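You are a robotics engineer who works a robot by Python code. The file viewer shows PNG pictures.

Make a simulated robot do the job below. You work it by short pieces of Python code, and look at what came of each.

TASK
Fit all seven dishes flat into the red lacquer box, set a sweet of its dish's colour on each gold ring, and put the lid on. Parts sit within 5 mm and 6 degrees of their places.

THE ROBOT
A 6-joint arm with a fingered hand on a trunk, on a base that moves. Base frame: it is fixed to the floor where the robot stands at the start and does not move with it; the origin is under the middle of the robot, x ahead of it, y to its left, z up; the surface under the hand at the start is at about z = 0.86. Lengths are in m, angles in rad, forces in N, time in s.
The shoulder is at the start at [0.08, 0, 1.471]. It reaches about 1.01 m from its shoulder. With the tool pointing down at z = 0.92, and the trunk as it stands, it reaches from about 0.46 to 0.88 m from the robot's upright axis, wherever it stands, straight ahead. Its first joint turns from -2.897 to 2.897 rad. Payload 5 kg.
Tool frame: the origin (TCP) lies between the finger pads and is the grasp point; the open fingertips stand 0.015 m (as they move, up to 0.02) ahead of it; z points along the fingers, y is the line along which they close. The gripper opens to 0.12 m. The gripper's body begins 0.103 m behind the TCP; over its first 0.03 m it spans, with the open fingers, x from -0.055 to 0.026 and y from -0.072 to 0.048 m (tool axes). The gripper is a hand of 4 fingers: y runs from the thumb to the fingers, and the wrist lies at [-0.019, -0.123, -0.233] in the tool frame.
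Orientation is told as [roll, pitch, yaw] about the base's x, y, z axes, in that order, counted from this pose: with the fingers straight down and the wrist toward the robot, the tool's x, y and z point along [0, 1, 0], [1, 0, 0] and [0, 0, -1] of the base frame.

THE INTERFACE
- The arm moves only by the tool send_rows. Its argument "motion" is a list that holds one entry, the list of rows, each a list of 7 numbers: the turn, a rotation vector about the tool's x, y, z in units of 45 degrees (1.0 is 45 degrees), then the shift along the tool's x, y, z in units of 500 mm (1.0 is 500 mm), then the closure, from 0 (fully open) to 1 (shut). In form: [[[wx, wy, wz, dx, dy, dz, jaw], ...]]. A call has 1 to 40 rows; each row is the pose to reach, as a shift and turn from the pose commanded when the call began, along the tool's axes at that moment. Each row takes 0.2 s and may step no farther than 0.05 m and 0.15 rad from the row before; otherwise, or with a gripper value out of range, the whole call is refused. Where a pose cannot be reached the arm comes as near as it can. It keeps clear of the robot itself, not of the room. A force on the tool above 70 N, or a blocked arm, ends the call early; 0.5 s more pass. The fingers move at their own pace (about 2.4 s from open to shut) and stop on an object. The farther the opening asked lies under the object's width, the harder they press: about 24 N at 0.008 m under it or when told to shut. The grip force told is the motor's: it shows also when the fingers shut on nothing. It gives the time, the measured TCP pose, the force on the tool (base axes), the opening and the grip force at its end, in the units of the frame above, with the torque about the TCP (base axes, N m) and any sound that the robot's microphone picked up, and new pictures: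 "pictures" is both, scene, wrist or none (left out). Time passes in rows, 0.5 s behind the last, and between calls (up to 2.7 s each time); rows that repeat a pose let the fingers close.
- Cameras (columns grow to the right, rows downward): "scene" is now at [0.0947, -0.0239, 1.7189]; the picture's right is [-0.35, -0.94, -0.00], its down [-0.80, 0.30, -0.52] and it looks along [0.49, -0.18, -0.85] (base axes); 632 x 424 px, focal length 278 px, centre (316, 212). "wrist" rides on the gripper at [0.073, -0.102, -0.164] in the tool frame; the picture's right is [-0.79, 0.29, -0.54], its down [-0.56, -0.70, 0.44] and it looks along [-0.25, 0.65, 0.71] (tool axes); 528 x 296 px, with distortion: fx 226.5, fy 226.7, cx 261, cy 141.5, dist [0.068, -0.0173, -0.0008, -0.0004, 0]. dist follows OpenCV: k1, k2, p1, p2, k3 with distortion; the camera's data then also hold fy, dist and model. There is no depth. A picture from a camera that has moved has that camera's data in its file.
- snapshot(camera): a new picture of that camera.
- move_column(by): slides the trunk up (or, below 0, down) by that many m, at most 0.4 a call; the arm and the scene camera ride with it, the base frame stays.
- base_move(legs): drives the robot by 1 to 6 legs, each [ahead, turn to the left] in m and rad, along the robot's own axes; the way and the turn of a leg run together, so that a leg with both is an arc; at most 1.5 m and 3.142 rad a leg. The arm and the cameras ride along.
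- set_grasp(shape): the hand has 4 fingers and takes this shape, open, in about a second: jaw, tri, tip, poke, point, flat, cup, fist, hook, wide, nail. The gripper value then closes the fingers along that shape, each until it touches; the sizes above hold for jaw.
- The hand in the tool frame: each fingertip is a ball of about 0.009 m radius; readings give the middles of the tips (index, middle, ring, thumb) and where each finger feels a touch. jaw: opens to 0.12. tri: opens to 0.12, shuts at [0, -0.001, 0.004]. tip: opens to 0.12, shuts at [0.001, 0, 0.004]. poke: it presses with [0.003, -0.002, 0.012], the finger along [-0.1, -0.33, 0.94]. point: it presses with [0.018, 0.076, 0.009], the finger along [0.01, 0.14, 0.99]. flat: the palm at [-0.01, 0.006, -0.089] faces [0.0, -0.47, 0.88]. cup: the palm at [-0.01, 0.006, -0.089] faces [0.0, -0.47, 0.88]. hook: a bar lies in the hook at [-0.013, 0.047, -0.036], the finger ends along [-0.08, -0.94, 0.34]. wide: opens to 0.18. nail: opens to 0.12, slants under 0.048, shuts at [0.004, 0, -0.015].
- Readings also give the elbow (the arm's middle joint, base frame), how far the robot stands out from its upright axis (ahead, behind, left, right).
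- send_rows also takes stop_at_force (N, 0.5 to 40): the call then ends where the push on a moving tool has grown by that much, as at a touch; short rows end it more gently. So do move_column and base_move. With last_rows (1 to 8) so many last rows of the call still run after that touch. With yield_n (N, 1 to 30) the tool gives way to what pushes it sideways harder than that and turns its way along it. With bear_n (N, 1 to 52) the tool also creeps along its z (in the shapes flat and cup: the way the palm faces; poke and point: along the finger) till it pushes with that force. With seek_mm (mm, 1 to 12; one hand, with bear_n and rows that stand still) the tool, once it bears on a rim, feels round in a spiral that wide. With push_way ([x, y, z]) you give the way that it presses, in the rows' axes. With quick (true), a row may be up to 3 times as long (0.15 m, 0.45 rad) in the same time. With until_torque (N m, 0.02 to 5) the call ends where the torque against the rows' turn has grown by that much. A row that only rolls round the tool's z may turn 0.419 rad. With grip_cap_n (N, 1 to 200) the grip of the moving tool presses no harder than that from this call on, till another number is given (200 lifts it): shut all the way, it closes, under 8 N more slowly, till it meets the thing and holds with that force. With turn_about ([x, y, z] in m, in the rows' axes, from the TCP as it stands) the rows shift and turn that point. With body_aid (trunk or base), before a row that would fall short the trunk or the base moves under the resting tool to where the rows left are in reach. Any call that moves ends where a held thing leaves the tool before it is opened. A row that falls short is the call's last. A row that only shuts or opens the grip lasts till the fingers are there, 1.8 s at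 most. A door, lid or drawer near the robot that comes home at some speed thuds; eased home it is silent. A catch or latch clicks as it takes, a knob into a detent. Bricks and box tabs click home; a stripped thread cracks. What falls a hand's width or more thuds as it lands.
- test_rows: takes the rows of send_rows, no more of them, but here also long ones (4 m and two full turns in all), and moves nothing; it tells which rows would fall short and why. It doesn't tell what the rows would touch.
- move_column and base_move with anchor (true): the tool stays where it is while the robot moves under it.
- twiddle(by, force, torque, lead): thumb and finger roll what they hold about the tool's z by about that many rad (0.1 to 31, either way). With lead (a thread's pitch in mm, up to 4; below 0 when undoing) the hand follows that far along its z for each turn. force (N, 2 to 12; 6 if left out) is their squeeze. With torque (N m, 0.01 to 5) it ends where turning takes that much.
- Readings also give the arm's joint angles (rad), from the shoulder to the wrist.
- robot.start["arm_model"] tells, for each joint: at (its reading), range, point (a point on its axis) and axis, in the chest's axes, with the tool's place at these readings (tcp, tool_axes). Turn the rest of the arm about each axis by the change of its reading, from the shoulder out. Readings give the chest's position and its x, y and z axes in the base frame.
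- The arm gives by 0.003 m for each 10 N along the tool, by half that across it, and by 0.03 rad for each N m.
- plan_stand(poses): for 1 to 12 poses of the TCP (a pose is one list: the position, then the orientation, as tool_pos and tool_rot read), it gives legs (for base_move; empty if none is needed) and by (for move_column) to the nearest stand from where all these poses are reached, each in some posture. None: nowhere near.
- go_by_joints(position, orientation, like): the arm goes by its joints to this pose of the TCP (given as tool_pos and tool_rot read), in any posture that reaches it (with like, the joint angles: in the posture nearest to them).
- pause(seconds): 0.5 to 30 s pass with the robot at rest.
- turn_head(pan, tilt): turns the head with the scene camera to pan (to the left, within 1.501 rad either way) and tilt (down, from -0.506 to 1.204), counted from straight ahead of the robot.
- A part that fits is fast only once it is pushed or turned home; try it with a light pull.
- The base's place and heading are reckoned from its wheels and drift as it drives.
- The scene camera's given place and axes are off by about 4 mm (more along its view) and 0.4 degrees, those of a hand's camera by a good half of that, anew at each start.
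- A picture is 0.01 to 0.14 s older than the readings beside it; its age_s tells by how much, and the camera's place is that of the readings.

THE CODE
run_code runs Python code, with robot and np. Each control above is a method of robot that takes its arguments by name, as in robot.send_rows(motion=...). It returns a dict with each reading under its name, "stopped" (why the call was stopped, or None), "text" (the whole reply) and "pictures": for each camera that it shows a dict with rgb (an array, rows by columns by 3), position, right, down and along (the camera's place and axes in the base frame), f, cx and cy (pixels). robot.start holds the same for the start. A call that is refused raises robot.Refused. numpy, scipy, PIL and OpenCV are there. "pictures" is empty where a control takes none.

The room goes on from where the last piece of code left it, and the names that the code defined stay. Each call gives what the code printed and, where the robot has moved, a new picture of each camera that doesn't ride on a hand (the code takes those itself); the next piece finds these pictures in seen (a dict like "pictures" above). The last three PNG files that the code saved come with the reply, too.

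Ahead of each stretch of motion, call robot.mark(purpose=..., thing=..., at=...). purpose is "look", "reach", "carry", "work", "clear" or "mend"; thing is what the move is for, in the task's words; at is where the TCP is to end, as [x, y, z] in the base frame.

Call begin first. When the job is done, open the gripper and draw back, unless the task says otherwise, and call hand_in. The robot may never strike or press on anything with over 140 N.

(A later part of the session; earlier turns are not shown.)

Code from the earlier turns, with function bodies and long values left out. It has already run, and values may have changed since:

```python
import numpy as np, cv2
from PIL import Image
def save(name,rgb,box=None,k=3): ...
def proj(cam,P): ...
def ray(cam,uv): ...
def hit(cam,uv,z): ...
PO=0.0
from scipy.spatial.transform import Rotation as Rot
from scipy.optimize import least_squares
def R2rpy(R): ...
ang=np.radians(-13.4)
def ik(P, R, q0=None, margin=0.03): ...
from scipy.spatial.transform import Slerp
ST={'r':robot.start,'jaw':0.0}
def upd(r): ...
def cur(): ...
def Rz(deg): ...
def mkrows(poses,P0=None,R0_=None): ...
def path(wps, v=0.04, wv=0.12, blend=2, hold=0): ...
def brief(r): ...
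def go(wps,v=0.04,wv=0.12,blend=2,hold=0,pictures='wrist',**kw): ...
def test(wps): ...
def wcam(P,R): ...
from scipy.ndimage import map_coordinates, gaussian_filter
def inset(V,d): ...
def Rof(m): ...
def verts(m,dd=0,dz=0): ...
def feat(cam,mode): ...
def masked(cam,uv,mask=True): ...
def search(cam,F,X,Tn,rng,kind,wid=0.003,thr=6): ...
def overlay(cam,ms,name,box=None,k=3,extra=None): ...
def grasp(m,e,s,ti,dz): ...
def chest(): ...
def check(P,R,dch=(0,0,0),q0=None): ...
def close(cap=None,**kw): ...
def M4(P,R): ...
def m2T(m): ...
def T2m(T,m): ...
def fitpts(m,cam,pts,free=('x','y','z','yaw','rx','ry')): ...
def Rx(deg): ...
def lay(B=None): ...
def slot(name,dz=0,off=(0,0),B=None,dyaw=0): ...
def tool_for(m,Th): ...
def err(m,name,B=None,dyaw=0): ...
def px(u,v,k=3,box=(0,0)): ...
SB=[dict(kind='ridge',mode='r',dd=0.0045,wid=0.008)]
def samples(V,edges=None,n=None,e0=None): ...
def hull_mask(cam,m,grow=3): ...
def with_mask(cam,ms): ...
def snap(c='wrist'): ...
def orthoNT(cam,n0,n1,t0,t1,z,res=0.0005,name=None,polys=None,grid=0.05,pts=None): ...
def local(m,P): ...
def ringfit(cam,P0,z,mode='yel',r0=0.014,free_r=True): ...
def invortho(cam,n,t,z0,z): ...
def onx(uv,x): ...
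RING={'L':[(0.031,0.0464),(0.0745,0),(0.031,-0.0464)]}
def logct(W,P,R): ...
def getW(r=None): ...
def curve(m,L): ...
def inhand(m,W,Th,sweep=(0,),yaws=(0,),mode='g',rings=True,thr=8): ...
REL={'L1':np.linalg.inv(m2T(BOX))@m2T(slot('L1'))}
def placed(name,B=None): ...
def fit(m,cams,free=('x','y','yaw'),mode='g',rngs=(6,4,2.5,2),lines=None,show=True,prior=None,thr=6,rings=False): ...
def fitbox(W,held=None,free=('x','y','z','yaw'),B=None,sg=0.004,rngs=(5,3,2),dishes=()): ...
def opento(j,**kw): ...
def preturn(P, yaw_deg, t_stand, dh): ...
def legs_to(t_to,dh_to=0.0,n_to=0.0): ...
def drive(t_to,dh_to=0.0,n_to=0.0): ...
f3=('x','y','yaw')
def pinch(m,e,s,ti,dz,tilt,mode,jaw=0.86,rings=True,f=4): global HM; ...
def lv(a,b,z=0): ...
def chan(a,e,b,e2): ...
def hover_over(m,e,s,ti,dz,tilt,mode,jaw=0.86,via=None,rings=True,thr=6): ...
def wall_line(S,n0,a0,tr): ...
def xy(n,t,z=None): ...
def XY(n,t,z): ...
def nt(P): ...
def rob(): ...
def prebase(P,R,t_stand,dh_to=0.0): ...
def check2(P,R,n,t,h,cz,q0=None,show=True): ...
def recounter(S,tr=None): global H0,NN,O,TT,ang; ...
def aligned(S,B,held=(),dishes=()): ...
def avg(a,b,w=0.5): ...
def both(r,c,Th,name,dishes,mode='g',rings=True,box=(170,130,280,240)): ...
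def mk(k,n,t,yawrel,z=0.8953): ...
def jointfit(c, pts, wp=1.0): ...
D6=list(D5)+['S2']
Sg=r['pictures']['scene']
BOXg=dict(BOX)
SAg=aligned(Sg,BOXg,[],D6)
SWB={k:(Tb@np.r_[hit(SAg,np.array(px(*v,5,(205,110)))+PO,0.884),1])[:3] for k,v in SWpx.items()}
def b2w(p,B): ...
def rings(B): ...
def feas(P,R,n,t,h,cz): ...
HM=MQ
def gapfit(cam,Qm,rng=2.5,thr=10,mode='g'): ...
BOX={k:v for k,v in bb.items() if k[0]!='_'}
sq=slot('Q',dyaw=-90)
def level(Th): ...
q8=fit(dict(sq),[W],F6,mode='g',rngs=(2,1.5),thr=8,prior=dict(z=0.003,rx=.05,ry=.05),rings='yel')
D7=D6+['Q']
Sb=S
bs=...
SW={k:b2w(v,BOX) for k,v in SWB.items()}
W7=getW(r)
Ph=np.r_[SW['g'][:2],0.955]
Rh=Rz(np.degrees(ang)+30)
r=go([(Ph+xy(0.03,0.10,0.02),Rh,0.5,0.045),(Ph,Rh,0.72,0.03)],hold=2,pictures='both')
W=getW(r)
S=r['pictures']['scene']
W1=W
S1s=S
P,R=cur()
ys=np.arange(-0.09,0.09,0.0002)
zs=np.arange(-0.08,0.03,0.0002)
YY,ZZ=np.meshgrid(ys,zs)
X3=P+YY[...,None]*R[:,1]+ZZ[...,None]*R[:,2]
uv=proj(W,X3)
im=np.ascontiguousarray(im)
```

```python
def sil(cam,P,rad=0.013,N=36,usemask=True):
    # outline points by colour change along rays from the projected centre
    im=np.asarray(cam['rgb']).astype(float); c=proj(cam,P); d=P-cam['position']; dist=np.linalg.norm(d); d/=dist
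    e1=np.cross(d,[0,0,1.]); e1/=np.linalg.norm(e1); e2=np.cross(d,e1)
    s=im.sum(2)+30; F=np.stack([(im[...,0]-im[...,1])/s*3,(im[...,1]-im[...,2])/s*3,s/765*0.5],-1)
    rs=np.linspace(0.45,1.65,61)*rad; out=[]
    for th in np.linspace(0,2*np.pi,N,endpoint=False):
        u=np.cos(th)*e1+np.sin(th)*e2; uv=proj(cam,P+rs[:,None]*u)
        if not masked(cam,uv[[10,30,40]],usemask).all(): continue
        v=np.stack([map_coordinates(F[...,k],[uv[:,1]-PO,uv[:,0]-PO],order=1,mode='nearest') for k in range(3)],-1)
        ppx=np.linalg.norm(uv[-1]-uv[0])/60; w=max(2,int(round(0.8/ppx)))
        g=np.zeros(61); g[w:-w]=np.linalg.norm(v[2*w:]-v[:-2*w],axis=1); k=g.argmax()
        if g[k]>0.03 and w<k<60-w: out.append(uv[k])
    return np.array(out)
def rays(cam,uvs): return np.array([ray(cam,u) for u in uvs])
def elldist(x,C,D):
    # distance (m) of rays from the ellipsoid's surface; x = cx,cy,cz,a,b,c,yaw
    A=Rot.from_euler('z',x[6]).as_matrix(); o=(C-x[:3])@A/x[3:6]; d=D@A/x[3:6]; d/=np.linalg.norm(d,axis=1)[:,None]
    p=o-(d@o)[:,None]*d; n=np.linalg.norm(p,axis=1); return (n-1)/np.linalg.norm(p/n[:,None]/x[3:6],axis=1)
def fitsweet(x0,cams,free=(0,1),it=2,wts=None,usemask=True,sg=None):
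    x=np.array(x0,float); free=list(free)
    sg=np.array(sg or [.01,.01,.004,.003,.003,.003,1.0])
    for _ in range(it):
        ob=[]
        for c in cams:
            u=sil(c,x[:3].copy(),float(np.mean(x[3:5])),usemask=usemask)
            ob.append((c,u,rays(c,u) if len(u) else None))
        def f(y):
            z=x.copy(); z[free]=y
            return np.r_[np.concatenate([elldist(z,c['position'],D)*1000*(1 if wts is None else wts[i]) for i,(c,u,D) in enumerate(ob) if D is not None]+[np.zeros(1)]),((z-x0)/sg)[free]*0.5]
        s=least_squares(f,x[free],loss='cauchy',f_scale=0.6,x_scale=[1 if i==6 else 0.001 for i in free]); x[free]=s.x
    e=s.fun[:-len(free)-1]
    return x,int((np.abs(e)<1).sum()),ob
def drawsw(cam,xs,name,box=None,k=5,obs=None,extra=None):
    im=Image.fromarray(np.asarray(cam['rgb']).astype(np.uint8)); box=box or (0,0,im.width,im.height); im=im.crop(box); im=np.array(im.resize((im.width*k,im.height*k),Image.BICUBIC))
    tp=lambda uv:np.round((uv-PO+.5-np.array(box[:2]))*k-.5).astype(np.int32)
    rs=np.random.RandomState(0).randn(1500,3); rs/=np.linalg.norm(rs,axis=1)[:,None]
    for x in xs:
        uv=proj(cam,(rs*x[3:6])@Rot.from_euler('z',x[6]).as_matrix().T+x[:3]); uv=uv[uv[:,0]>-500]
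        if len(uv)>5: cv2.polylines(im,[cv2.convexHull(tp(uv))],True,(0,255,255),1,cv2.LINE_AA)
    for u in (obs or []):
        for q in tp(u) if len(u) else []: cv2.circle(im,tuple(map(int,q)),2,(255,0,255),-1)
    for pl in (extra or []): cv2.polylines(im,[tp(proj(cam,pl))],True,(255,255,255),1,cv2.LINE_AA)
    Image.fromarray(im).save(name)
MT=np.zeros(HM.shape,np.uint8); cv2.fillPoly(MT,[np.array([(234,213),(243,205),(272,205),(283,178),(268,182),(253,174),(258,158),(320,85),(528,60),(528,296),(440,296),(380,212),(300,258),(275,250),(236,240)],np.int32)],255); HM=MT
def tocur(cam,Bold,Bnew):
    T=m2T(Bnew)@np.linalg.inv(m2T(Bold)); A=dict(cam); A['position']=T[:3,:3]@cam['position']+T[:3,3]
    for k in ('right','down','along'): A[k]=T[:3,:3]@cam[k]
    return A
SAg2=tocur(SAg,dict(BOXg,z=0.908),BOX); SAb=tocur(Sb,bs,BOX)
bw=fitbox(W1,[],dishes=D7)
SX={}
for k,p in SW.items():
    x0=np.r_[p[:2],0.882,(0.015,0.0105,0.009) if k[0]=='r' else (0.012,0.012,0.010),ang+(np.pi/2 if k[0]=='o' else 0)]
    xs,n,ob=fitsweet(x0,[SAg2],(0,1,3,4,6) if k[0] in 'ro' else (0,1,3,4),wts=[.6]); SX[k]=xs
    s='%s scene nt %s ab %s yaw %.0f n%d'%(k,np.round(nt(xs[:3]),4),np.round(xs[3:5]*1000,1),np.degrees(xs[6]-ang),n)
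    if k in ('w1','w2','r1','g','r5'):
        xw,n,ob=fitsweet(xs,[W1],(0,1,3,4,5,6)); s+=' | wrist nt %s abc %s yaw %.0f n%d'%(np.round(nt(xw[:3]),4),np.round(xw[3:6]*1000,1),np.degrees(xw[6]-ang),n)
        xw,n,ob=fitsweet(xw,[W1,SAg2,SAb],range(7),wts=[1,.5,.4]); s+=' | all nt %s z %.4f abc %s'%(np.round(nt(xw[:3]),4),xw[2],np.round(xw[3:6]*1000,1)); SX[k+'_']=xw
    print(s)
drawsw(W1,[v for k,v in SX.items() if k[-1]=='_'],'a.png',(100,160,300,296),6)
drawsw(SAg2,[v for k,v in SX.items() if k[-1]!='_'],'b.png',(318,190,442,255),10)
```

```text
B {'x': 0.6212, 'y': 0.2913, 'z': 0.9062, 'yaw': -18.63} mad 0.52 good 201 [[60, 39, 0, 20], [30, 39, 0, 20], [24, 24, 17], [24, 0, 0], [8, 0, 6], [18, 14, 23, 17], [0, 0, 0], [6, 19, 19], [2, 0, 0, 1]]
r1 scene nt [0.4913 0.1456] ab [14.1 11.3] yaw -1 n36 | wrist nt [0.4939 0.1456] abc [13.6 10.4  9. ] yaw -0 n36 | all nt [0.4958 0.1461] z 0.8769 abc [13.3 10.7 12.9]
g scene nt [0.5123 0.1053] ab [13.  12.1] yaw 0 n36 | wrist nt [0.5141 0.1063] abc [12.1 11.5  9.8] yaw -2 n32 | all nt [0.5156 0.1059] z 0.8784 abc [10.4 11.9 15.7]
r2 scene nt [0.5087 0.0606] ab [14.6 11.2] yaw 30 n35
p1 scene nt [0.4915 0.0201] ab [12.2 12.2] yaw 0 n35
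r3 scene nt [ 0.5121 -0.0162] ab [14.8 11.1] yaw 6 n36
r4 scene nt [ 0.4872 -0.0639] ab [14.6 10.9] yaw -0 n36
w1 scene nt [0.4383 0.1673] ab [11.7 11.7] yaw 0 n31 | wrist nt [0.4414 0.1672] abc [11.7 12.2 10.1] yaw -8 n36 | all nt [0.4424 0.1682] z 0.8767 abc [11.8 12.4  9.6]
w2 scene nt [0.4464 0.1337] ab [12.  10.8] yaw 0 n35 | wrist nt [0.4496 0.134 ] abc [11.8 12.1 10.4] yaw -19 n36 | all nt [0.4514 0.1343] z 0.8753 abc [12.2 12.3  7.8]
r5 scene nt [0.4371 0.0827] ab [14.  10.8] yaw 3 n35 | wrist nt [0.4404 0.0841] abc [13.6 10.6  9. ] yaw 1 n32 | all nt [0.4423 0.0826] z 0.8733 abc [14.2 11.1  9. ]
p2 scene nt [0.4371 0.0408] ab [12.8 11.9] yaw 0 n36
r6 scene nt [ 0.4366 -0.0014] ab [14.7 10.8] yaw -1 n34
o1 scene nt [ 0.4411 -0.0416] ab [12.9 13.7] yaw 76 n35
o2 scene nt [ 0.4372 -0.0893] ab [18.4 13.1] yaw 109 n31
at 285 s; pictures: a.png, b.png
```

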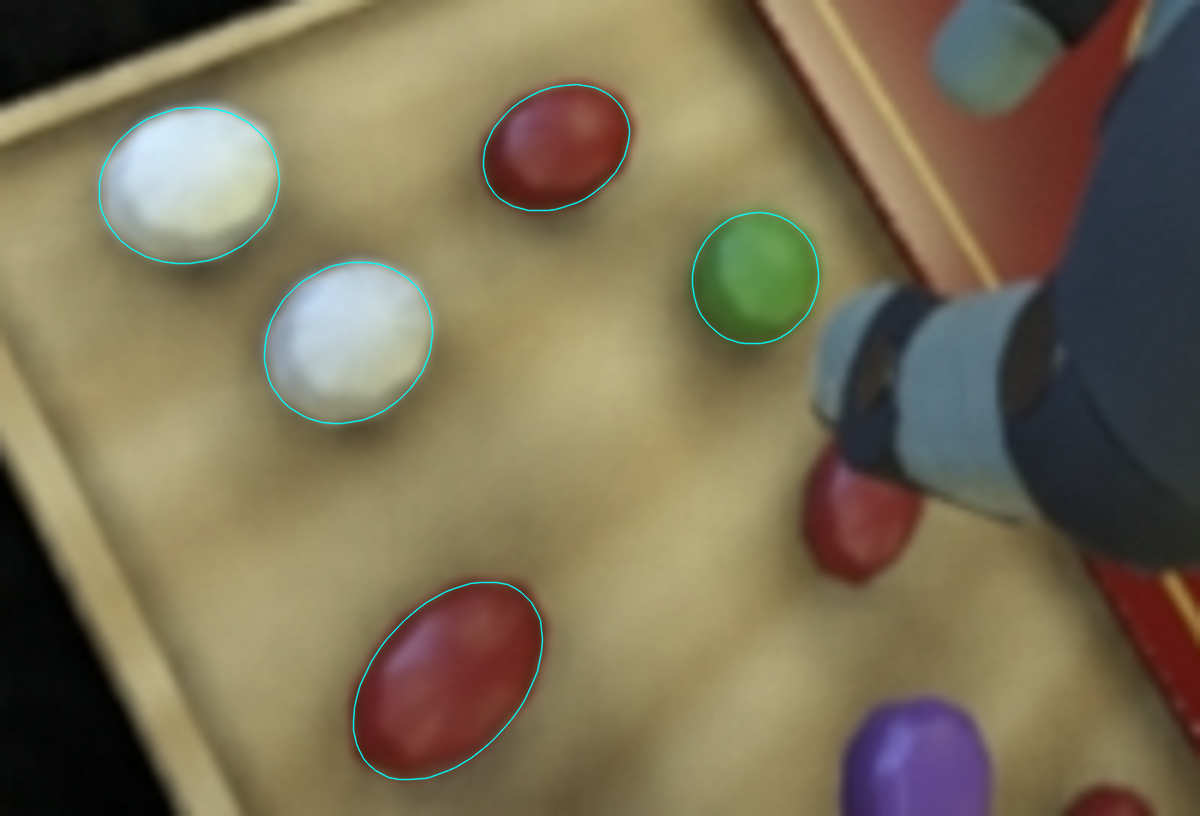

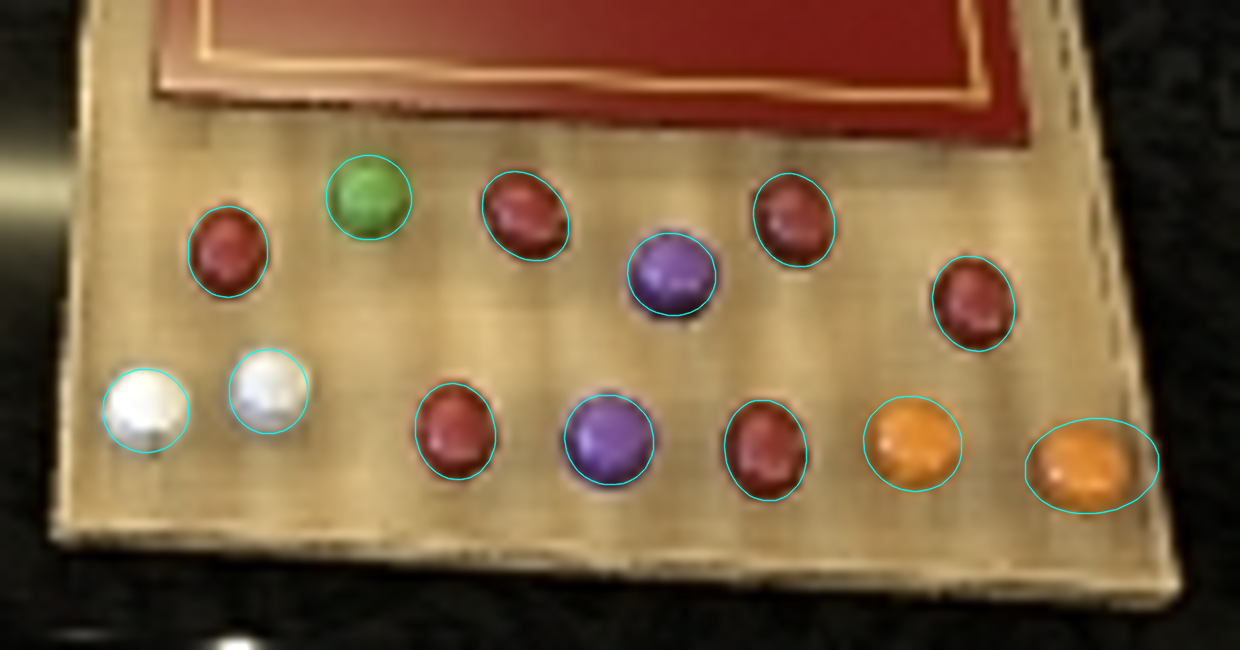

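```python
def handpts(w):
    h=w/2+0.009; out=[]
    for s in np.linspace(0,1,7): out.append((0.003*s,h+0.021*s,0.004-0.015*s,0.009))
    for s in np.linspace(0.2,1,5): out.append((0.003+0.006*s,h+0.021+0.007*s,-0.011-0.024*s,0.009))
    for s in np.linspace(0,1,10): out.append((0,-h-0.020*s,0.004-0.036*s,0.009+0.002*s))
    return np.array(out)
def wallpts(B):
    X=[]
    for n in D7:
        m=placed(n,B)
        for dz,dd in ((-0.0015,0),(-0.007,0.0005),(-0.013,0.001)):
            V=verts(m,dd,dz)
            for i in range(len(V)):
                a_,b_=V[i],V[(i+1)%len(V)]; N=int(np.linalg.norm(b_-a_)/0.002); X.append(a_+(b_-a_)*np.linspace(0,1,N)[:,None])
    for dz in (-0.0015,-0.006):
        V=verts(B,B['w']-0.0015,dz)
        for i in range(4): X.append(V[i]+(V[(i+1)%4]-V[i])*np.linspace(0,1,120)[:,None])
    return np.vstack(X)
from scipy.spatial import cKDTree
KD=cKDTree(wallpts(BOX))
def clr_box(P,R,w):
    H=handpts(w); d,_=KD.query(P+H[:,:3]@R.T); return (d-0.0015-H[:,3]).min()
RG=rings(BOX); AD=np.degrees(ang)
def okik(P,R,q0=None):
    c,A=chest(); q,e=ik(A.T@(np.array(P)-c),A.T@R,q0); return e<5e-4 and q[0]<1.9 and q[3]>0.3,q
ys=list(range(-105,106,15))
print('ring    ',' '.join('%4d'%y for y in ys))
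for k,p in RG.items():
    w={'L':0.021,'M':0.024,'P':0.025,'S':0.024,'Q':0.023}[k[0]]+0.005; row=[]
    for y in ys:
        R=Rz(AD+y); dz=0
        while clr_box(p+[0,0,0.015+dz],R,w)<0.0005 and dz<0.03: dz+=0.001
        ok=okik(p+[0,0,0.015+dz],R)[0] and okik(p+[0,0,0.07],R)[0]
        row.append('%3d%s'%(round(dz*1000),' ' if ok else '!'))
    print('%-6s   '%k,' '.join(row))
for k in SW:
    p=np.r_[SX[k][:2],0.886]; print('%-6s   '%k,' '.join('  . ' if okik(p,Rz(AD+y))[0] and okik(p+[0,0,0.055],Rz(AD+y))[0] else '  ! ' for y in ys))
```

```text
ring     -105  -90  -75  -60  -45  -30  -15    0   15   30   45   60   75   90  105
L1_0       24!  24!  22!  17   17   16   11    0    0    2   12   18   21   20   17!
L1_1        7!   9!  14   16   16   13    8   13   15   16   16   14   11   13   15 
L1_2       24!  24   22   17    4    2   10   14   16   17   17   18   21   20   17 
L2_0       11!   0!   0!   1   12   18   20   20   17   17   17   16   13    5    0 
L2_1        8!  12!  15!  16   16   14   11   12   15   16   16   14   11    9   14 
L2_2       10!  14!  16!  17   17   17   19   19   16   10    0    0    3   13   16!
M_0        30!  30!  29   25   15    0   10   17   18   23   27   29   30   30   29!
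M_1        16!   9!  15   23   27   29   30   30   29   26   19   18   16    6!   4!
P_0        18!  15    5   18   23   26   27   26   24   20   19   19   18   15    3!
P_1        18   15    6   18   23   26   27   27   25   21   19   19   18   15    3!
S1_0       30!  30!  29!  26   19   19   18   18   19   23   27   29   30   30   29 
S2_0       18!  18   19   19   19   19   19   19   19   19   19   19   18   18   19 
Q_0         1!   5!   8    9    9    7    1    5    8    9    9    7    1    5    8 
r1          !    .    .    .    .    .    .    .    .    .    .    .    !    !    ! 
g           !    .    .    .    .    .    .    .    .    .    .    .    !    !    ! 
r2          !    .    .    .    .    .    .    .    .    .    .    .    !    !    ! 
p1          .    .    .    .    .    .    .    .    .    .    .    .    !    !    ! 
r3          .    .    .    .    .    .    .    .    .    .    .    .    !    !    ! 
r4          .    .    .    .    .    .    .    .    .    .    .    .    !    !    ! 
w1          !    !    .    .    .    .    .    .    .    .    .    .    !    !    ! 
w2          !    !    .    .    .    .    .    .    .    .    .    !    !    !    ! 
r5          !    .    .    .    .    .    .    .    .    .    .    !    !    !    ! 
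p2          !    .    .    .    .    .    .    .    .    .    .    !    !    !    ! 
r6          .    .    .    .    .    .    .    .    .    .    .    !    !    !    ! 
o1          .    .    .    .    .    .    .    .    .    .    .    !    !    !    ! 
o2          .    .    .    .    .    .    .    .    .    .    .    !    !    !    !
at 285 s; pictures: none, as the robot has not moved
```

```python
def drawhand(cam,P,R,w,name,box,k,H=None):
    im=Image.fromarray(np.asarray(cam['rgb']).astype(np.uint8)).crop(box); im=np.array(im.resize((im.width*k,im.height*k),Image.BICUBIC)); im0=im.copy()
    tp=lambda uv:np.round((uv-PO+.5-np.array(box[:2]))*k-.5).astype(np.int32)
    H=handpts(w)[[0,6,11,12,21]] if H is None else H
    for h in H:
        X=P+R@h[:3]; uv=proj(cam,X); rr=h[3]*cam['f']/((X-cam['position'])@cam['along'])*k
        cv2.circle(im,tuple(map(int,tp(uv))),int(rr),(0,255,255),1,cv2.LINE_AA); cv2.circle(im,tuple(map(int,tp(uv))),2,(0,255,255),-1)
    Image.fromarray(np.hstack([im0,im])).save(name)
P,R=cur(); SA1=tocur(S1s,bs,BOX)
drawhand(W1,P,R,0.0335,'a.png',(225,105,320,265),7)
drawhand(SA1,P,R,0.0335,'b.png',(338,185,382,235),15)
```

```text
at 285 s; pictures: a.png, b.png
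```

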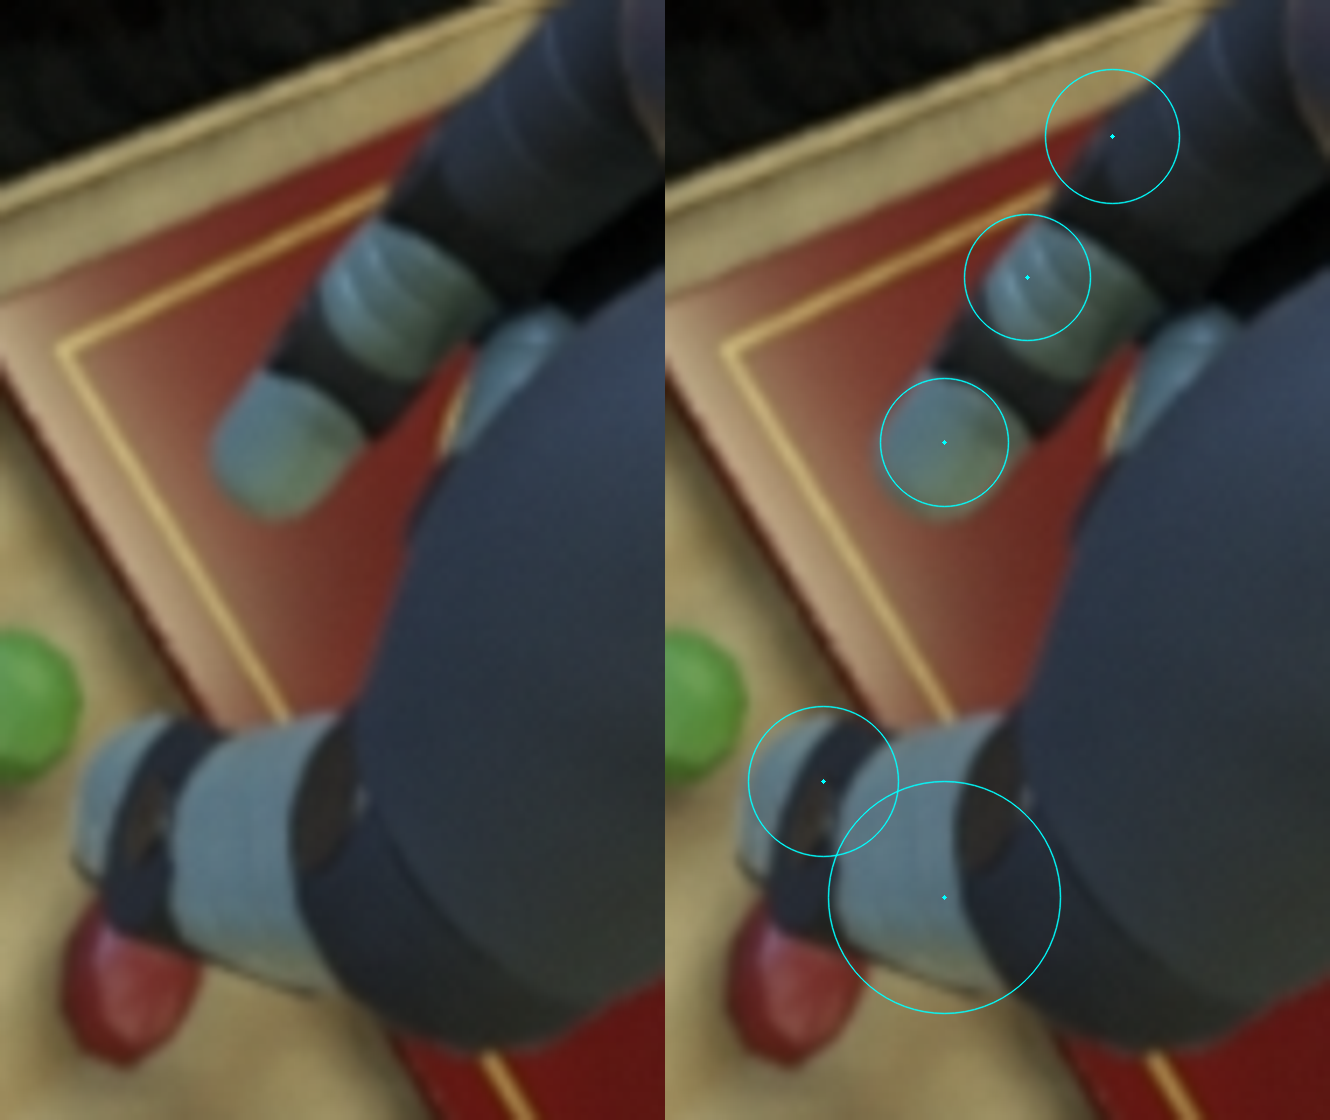

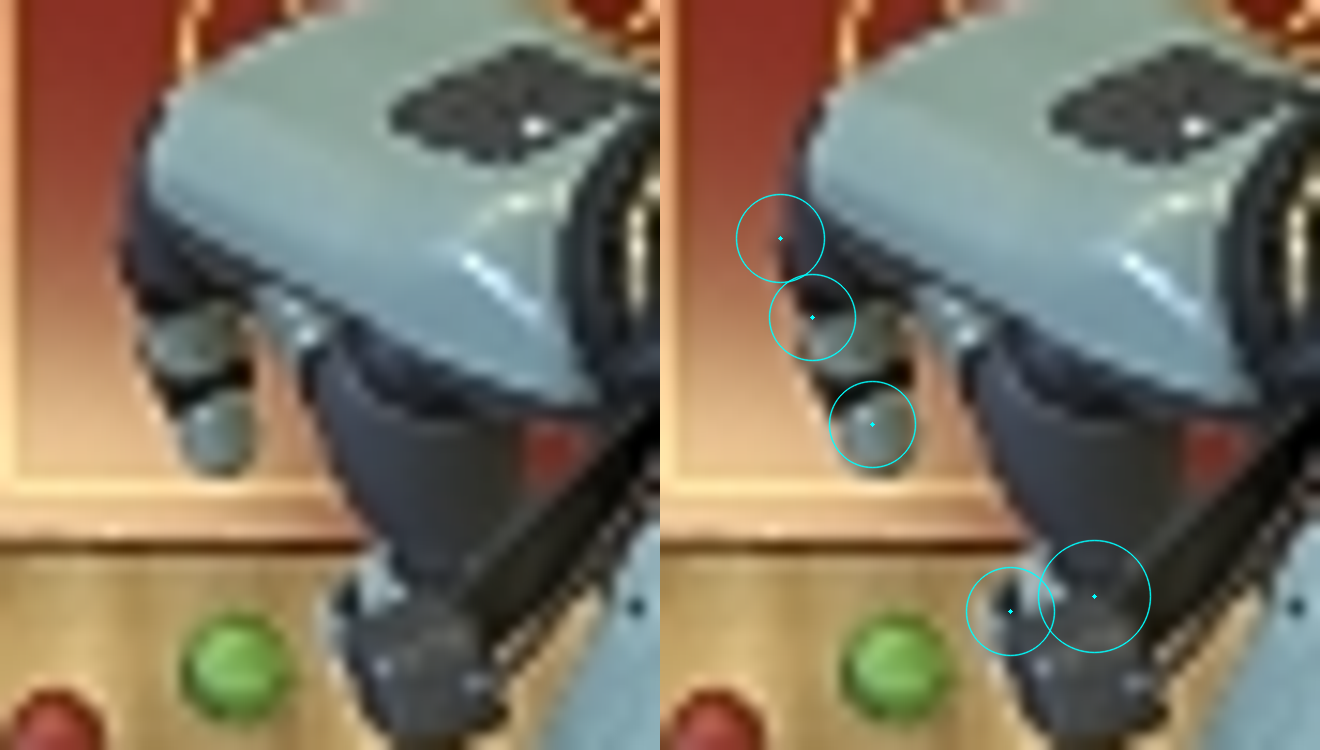

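```python
ZB=0.8712
DIM={'r':(0.0138,0.0106,0.009),'g':(0.0118,0.0118,0.010),'w':(0.012,0.012,0.010),'p':(0.0125,0.0125,0.010),'o':(0.0135,0.012,0.009)}
SP={}
for k in SW:
    x=SX[k].copy(); x[:2]+=xy(0.003,0.0005); x[2]=0.8805; x[3:6]=DIM[k[0]]
    if k=='o2': x[:2]=SW[k][:2]+xy(0.004,0)
    if k[0]=='o': x[6]=ang+np.pi/2
    SP[k]=x
cor=np.array([hit(SAg2,np.array(px(u,v,5,(205,110)))+PO,0.883) for u,v in [(643,447),(1079,468),(1036,155),(657,143)]])+xy(0.003,0,0); print('lid',np.round(nt(cor),3))
brd=np.array([hit(SAg2,np.array(px(u,v,5,(205,110)))+PO,0.876) for u,v in [(596,662),(1151,688),(1056,157),(625,140)]])+xy(0.003,0,0); print('board',np.round(nt(brd),3))
LIDC=cor; BRD=brd
U=np.random.RandomState(1).randn(500,3); U/=np.linalg.norm(U,axis=1)[:,None]
def edgepts(V,N=130): return np.vstack([V[i]+(V[(i+1)%4]-V[i])*np.linspace(0,1,N)[:,None] for i in range(4)])
def board_kd(left):
    X=[edgepts(LIDC+[0,0,0.001]),edgepts(LIDC+[0,0,-0.004]),edgepts(BRD+[0,0,0.001],200)]
    for k in left: x=SP[k]; X.append((U*x[3:6])@Rot.from_euler('z',x[6]).as_matrix().T+x[:3])
    return cKDTree(np.vstack(X))
def clr_board(kd,P,R,w):
    H=handpts(w); d,_=kd.query(P+H[:,:3]@R.T); return (d-H[:,3]).min()
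def width(x,yawdeg):
    a_=np.radians(yawdeg)-x[6]; return 2*np.hypot(x[3]*np.cos(a_),x[4]*np.sin(a_))
left=list(SP)
def table(left,ks=None):
    print('      ',' '.join('%4d'%y for y in ys))
    for k in ks or left:
        kd=board_kd([j for j in left if j!=k]); x=SP[k]
        print('%-6s'%k,' '.join('%4d'%round(1000*clr_board(kd,np.r_[x[:2],ZB+0.0155],Rz(AD+y),width(x,AD+y)+0.010)) for y in ys),' long axis %.0f'%np.degrees(x[6]-ang))
table(left)
```

```text
lid [[ 0.547  0.167]
 [ 0.548 -0.087]
 [ 0.809 -0.094]
 [ 0.804  0.165]]
board [[ 0.408  0.188]
 [ 0.411 -0.108]
 [ 0.815 -0.111]
 [ 0.814  0.187]]
       -105  -90  -75  -60  -45  -30  -15    0   15   30   45   60   75   90  105
r1        9    2   -4   -6   -1    6    5   -1   -3    0    6    8    6    5    0  long axis -1
g        -4   -6   -2   -1   -1   -4   -5   -6   -5   -4    1    4   -1   -2   -5  long axis 0
r2       -6   -2    2    7    2   -2   -4   -5   -5   -2   -1   -5   -6   -6    0  long axis 30
p1       -4   -1   -7   -8   -4    3    6    5    7    7   -1   -6   -6   -1   -4  long axis 0
r3        2    2   -3   -5   -3   -4   -6   -7   -6   -4    0    6    7    0   -6  long axis 6
r4        7    8    9   11    6    1    2    6    5    5    3   -1    2    9   12  long axis -0
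w1       -4   -8   -7   -9   -3    0    1    0    1    0   -3   -3   -4   -8   -8  long axis 0
w2       -4   -9   -7   -8   -2    4    4   -3   -6   -2    4    3   -4   -8   -8  long axis 0
r5       -6   -7   -5    2    5    1   -2   -2   -2    0    4    1   -3   -5   -3  long axis 3
p2       -6   -7   -4    2    4    1   -1   -2   -1    0    4    1   -6   -8   -5  long axis 0
r6       -4   -8   -7   -3    4   -1   -3   -3   -3   -1    3    0   -6   -7   -6  long axis -1
o1       -6   -7   -6   -1    0   -3    0    1    1    3    7    1   -5   -8   -7  long axis 90
o2       -4   -5   -2   -3   -2    0   -2   -2   -2   -1   -2   -3   -6   -7   -2  long axis 90
at 285 s; pictures: none, as the robot has not moved
```

```python
CB=np.array([0.0002,0.0022,0.0])
def getC(r=None):
    W=getW(r); W['position']=W['position']+W['tool'][1]@CB; W['mask']=MT; return W
dB=Rz(26)@CB; BOX['x']+=dB[0]; BOX['y']+=dB[1]; RG=rings(BOX); KD=cKDTree(wallpts(BOX))
for k in SP: SP[k][:2]+=dB[:2]
LIDC=LIDC+dB; BRD=BRD+dB
jaw_of=lambda w:1-(w+0.001)/0.12
def crop(W,P,h=45): 
    u,v=proj(W,P); u=int(np.clip(u,h+15,528-h-15)); v=int(np.clip(v,h,296-h)); return (u-h-15,v-h,u+h+15,v+h)
def see(k,W,free=(0,1),name=None):
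    x,n,ob=fitsweet(SP[k],[W],free,it=3); print(k,'moved mm',np.round((x[:3]-SP[k][:3])*1000,1),'abc',np.round(x[3:6]*1000,1),'yaw %.0f'%np.degrees(x[6]-ang),'n',n,'in tool',np.round((x[:3]-W['tool'][0])@W['tool'][1]*1000,1))
    if name: drawsw(W,[x],name,crop(W,x[:3]),8,obs=[ob[0][1]])
    return x,n
k='g'; Rg=Rz(AD+58); Pg=np.r_[SP[k][:2],ZB+0.0155]; j=jaw_of(0.034)
r=go([(Pg+[0,0,0.045],Rg,j,0.02),(Pg+[0,0,0.028],Rg,j,0.015)],wv=0.14,hold=1)
W=getC(r); x,n=see(k,W,name='a.png'); Wh=W
W1c=dict(W1); W1c['position']=W1['position']+W1['tool'][1]@CB
xx,n,ob=fitsweet(x,[W,W1c],range(7)); print(np.round(xx,4),n)
save('w.png',W['rgb'],None,2)
```

```text
t 286.8 stop: None pos [0.4973 0.0302 0.916 ] rot [-0.2  0.1 48.8] F [-0.4, 0.2, -0.1] T [0.0, 0.0, 0.03] w 0.0334 gf 0.0
   | joints allow a turn about the tool's z of: [2.793, -0.349]
g moved mm [0.1 0.5 0. ] abc [11.8 11.8 10. ] yaw 0 n 27 in tool [ 1.3  0.5 35.5]
[ 0.496   0.0313  0.8813  0.0115  0.0117  0.012  -0.3221] 60
at 287 s; pictures: scene, a.png, w.png
```

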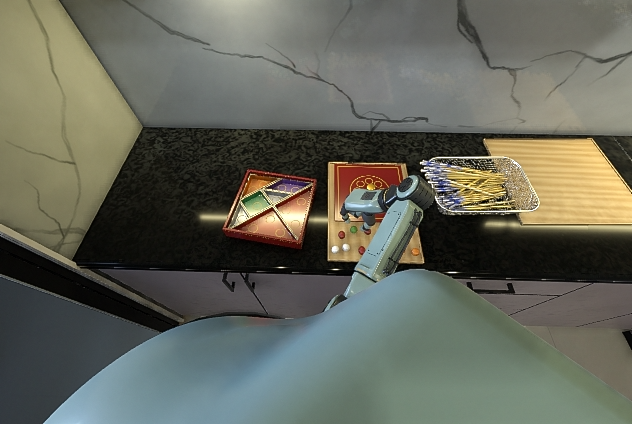

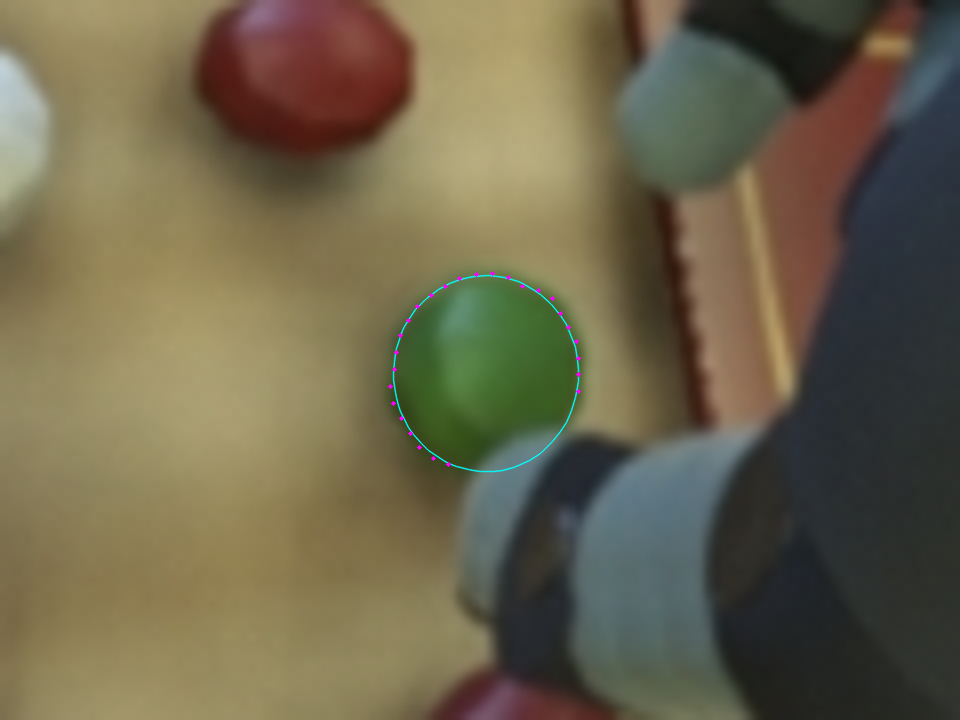

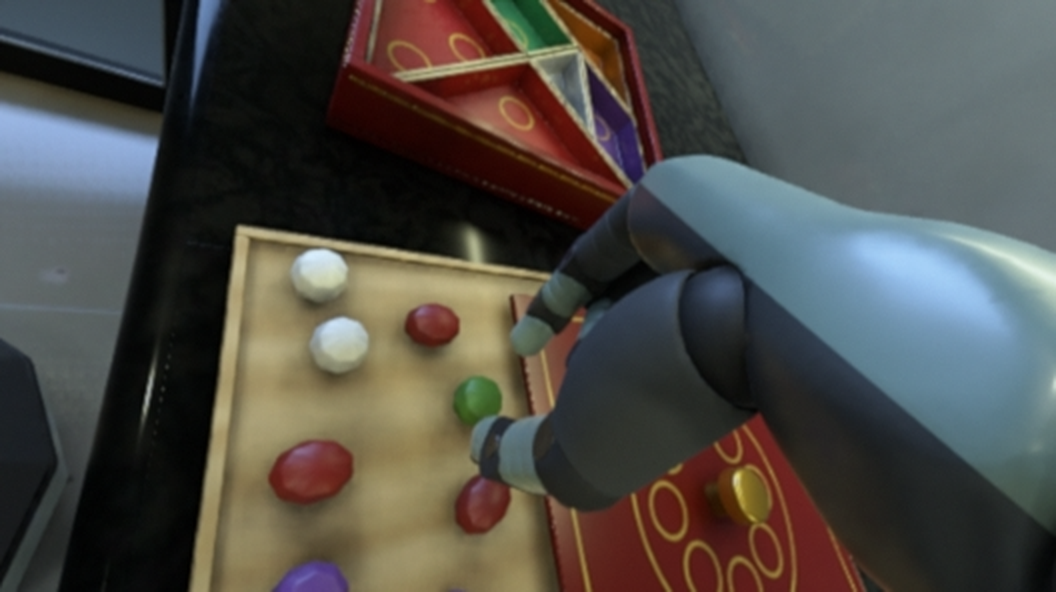

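```python
for k2 in ('w1','w2','r1','r5','r2'):
    xx,n,ob=fitsweet(SP[k2],[W,W1c],range(7),it=3); print(k2,np.round((xx[:3]-SP[k2][:3])*1000,1),'z %.4f'%xx[2],np.round(xx[3:6]*1000,1),'yaw %.0f'%np.degrees(xx[6]-ang),n)
    x2,n,ob=fitsweet(SP[k2],[W,W1c],(0,1,6) if k2[0]=='r' else (0,1),it=3); SP[k2]=x2
def tri(obs):
    A=np.zeros((3,3)); b=np.zeros(3)
    for c,uv in obs:
        d=ray(c,np.array(uv)+PO); M=np.eye(3)-np.outer(d,d); A+=M; b+=M@c['position']
    X=np.linalg.solve(A,b); return X,[np.round(proj(c,X)-np.array(uv)-PO,1) for c,uv in obs]
for nm,o_ in {'lid corner':[(W1c,px(441,302,2)),(W,px(512,294,2))],'board corner':[(W1c,px(155,373,2)),(W,px(237,225,2))],'box corner':[(W1c,px(160,139,2)),(W,px(343,61,2))]}.items():
    X,e=tri(o_); print(nm,np.round(nt(X),4),round(X[2],4),e)
save('a.png',W['rgb'],(110,110,280,270),7)
save('b.png',W['rgb'],(330,210,410,280),12)
```

```text
w1 [ 0.  -1.   2.6] z 0.8831 [11.5 12.2 11.5] yaw 2 68
w2 [ 0.5 -0.5  1.7] z 0.8822 [11.7 12.1 11.7] yaw -8 71
r1 [ 0.2 -0.6  0.7] z 0.8812 [13.4 10.4 10.5] yaw -2 72
r5 [0.8 0.5 0.4] z 0.8809 [13.8 10.8  8.5] yaw 0 68
r2 [ 0.5  0.6 -1.2] z 0.8793 [13.9 10.5  9.7] yaw 32 43
lid corner [0.5461 0.167 ] 0.8854 [array([ 0.2, -0.1]), array([-0.2,  0. ])]
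board corner [0.4114 0.1918] 0.8769 [array([-0.,  0.]), array([ 0., -0.])]
box corner [0.4512 0.2893] 0.9017 [array([ 0.3, -0.1]), array([-0.2, -0. ])]
at 287 s; pictures: a.png, b.png
```

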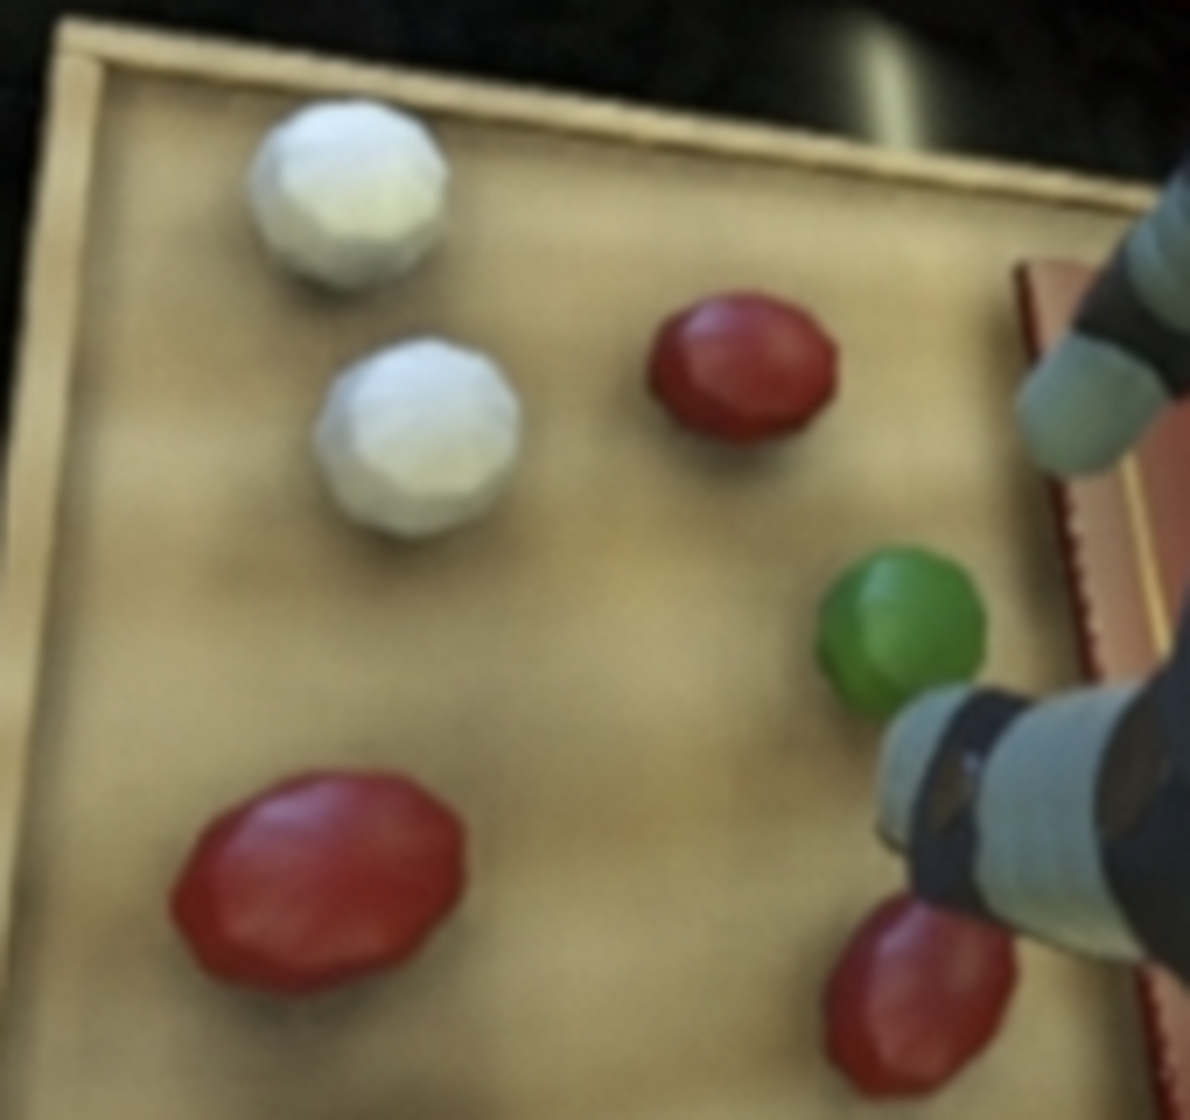

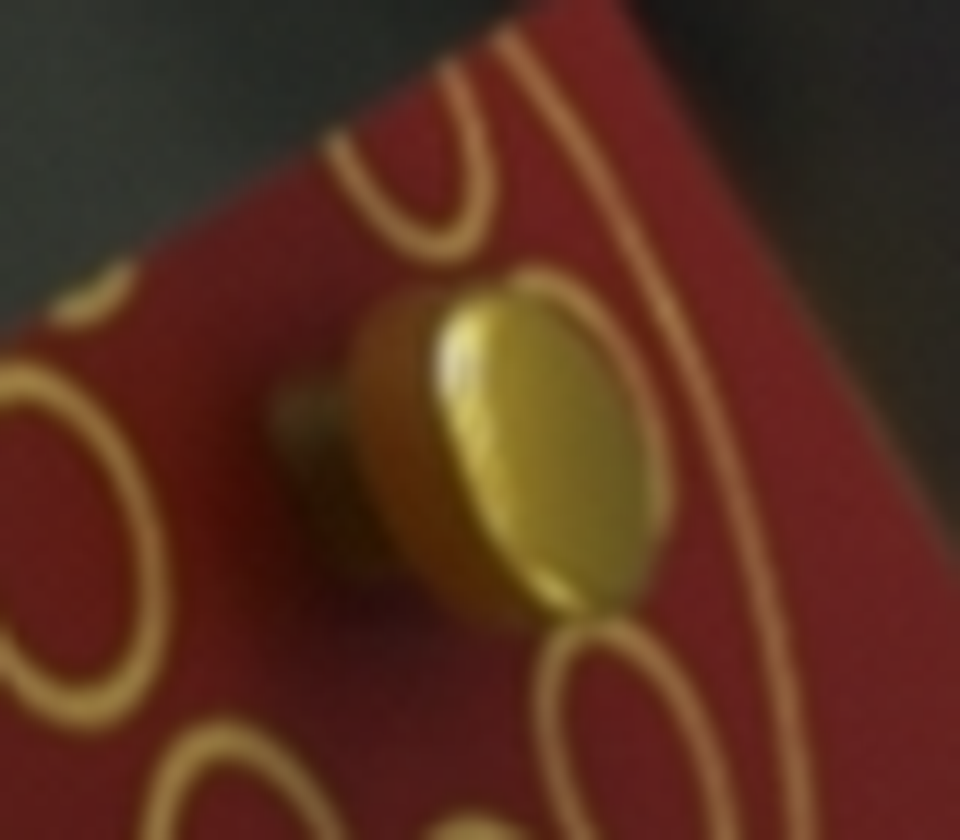

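```python
LIDC[:,2]=0.8845
for k2 in ('w1','w2'): SP[k2][2]=0.8825; SP[k2][5]=0.0115
SP['g']=x
Pg=np.r_[x[:2],ZB+0.0155]+Rg@np.array([0,0.0005,0])
r=go([(Pg,Rg,j)],v=0.01,blend=1,stop_at_force=2.5)
W=getC(r); x,n=see('g',W)
if not r['stopped'] and n>12:
    r=close(6); W=getC(r); SP['g']=x; x,n=see('g',W,name='a.png')
else: drawsw(W,[x],'a.png',crop(W,x[:3]),8)
```

```text
t 288.3 stop: None pos [0.4972 0.0331 0.8858] rot [-0.2  0.1 48.8] F [-0.7, 0.2, 0.2] T [-0.01, 0.0, 0.04] w 0.0334 gf 0.0
   | joints allow a turn about the tool's z of: [2.967, -0.524]
g moved mm [-0.8  0.8  0. ] abc [11.8 11.8 10. ] yaw 0 n 24 in tool [ 0.4 -1.5  5.3]
t 289.4 stop: None pos [0.4973 0.0329 0.886 ] rot [-0.2  0.1 48.8] F [-0.2, 0.6, 0.5] T [0.04, 0.02, -0.04] w 0.0205 gf 6.0
   | mean force: [0.15, -0.05, 0.44]
   | touch: [[0.0012, 0.0106, 0.007], -, -, [0.001, -0.0141, 0.0067]]
   | joints allow a turn about the tool's z of: [2.967, -0.524]
[[0.0025, 0.0175, 0.0048], [-0.0109, -0.0045, -0.0582], [-0.0335, -0.0078, -0.068], [-0.0003, -0.0211, 0.0031]]
g moved mm [0.3 0.1 0. ] abc [11.8 11.8 10. ] yaw 0 n 22 in tool [ 0.4 -1.2  5.5]
at 289 s; pictures: scene, a.png
```

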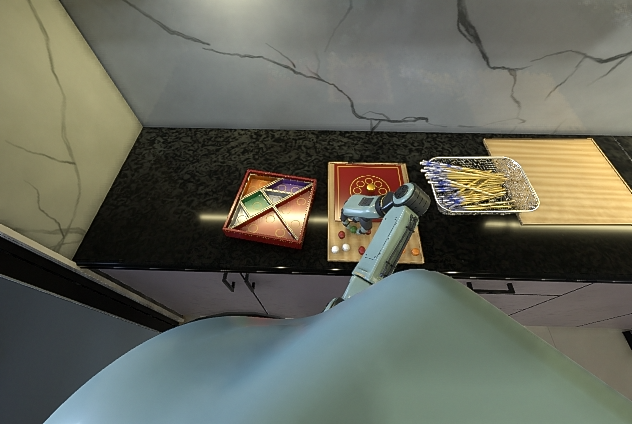

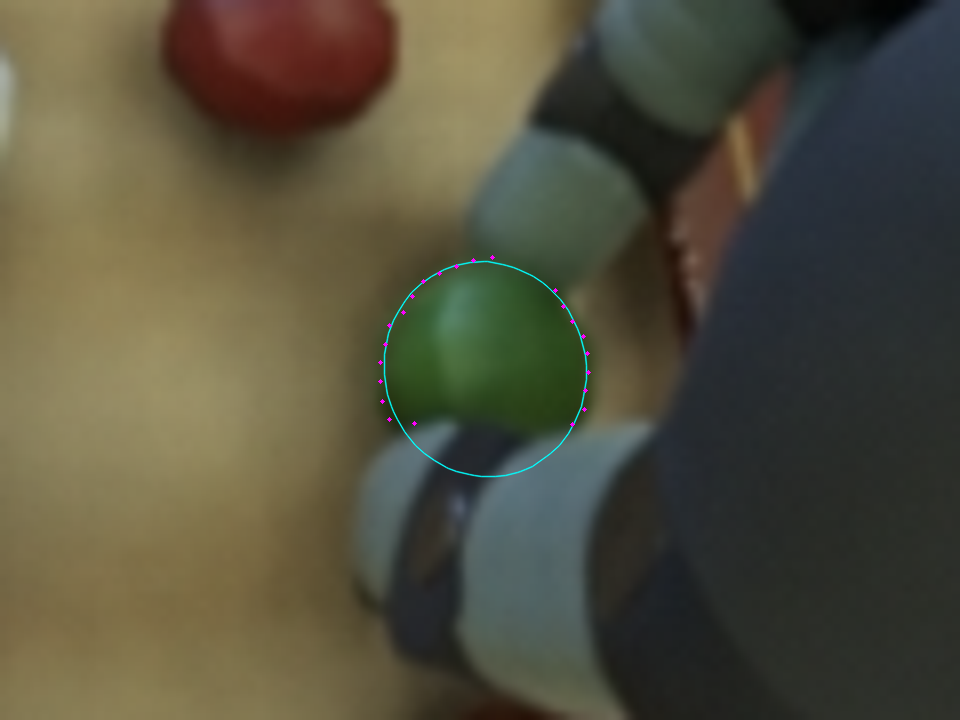

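```python
def swmask(W,x):
    M=MT.copy(); uv=proj(W,(U*(x[3:6]+0.002))@Rot.from_euler('z',x[6]).as_matrix().T+x[:3]); cv2.fillConvexPoly(M,cv2.convexHull(np.round(uv-PO).astype(np.int32)),255); return M
def held(k,W,hs,name=None):
    # sweet in the hand: hs = (place in tool, yaw offset)
    P,R=W['tool']; x=SP[k].copy(); x[:3]=P+R@hs[0]; x[6]=R2rpy(R)[2]+hs[1]
    x2,n,ob=fitsweet(x,[W],(0,1),it=2,sg=[.002,.002,1,1,1,1,1]); print(' held',k,'in tool',np.round((x2[:3]-P)@R*1000,1),'was',np.round(hs[0]*1000,1),'n',n)
    return x2,n,ob
def ringsee(rk,W,x=None,mode='yel'):
    Wm=dict(W); Wm['mask']=swmask(W,x) if x is not None else MT
    p,rr,n=ringfit(Wm,RG[rk],RG[rk][2],mode,0.0143,False)
    m=fit(placed(rk.split('_')[0]),[Wm],f3,mode='g',rngs=(2.5,1.5),thr=10,rings=mode,prior=dict(x=.002,y=.002,yaw=.01),show=False)
    a_,b_=RING[m['k']][int(rk[-1])]; p2=Rof(m)@np.array([a_,b_,-0.02])+[m['x'],m['y'],m['z']]
    print(' ring',rk,'own fit mm',np.round((p-RG[rk])[:2]*1000,1),'n',n,'| dish fit',np.round((p2-RG[rk])[:2]*1000,1),'n',m['_n'])
    return p,n,p2,m['_n']
circ=lambda p,r_=0.0143:p+r_*np.c_[np.cos(np.linspace(0,6.283,30)),np.sin(np.linspace(0,6.283,30)),np.zeros(30)]
def carry(k,rk,Rp,hs,hz=0.028,zt=0.948,off=np.zeros(3)):
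    P,R=cur(); Pp=RG[rk]+off+[0,0,SP[k][2]-ZB]-Rp@hs[0]
    robot.mark(purpose='carry',thing=NAME[k[0]]+' sweet',at=[float(v) for v in Pp])
    Ph=Pp+[0,0,hz]; d=Ph-P; d[2]=0; d/=np.linalg.norm(d)
    Rm=Slerp([0,1],Rot.from_matrix([R,Rp]))
    wps=[(P+[0,0,0.025],R,None,0.02),(np.r_[(P+0.03*d)[:2],zt],Rm(0.15).as_matrix(),None,0.04),(np.r_[(Ph-0.025*d)[:2],zt],Rm(0.95).as_matrix(),None,0.045),(Ph,Rp,None,0.02)]
    r=go(wps,wv=0.14,hold=1)
    W=getC(r); x,n,ob=held(k,W,hs); p,n1,p2,n2=ringsee(rk,W,x)
    drawsw(W,[x],'a.png',crop(W,x[:3],55),6,obs=[ob[0][1]],extra=[circ(p)])
    return W,x,p,p2
NAME=dict(g='green',r='red',w='white',p='purple',o='orange')
SP['g']=x; hs=((x[:3]-cur()[0])@cur()[1],x[6]-R2rpy(cur()[1])[2])
Rp=Rz(AD+79)
W,x,p,p2=carry('g','Q_0',Rp,hs)
```

```text
t 292.5 stop: None pos [0.6372 0.3504 0.9219] rot [ 0.3 -0.3 70.2] F [-0.3, 0.3, -1.0] T [0.02, 0.02, 0.0] w 0.0178 gf 5.9
   | touch: [[0.0005, 0.0107, 0.0076], -, -, [0.0008, -0.0132, 0.006]]
   | joints allow a turn about the tool's z of: [3.491, -1.047]
 held g in tool [ 0.3 -1.3  5.5] was [ 0.4 -1.2  5.5] n 16
 ring Q_0 own fit mm [ 0.4 -0.9] n 21 | dish fit [ 1.4 -0.5] n 67
at 292 s; pictures: scene, a.png
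```

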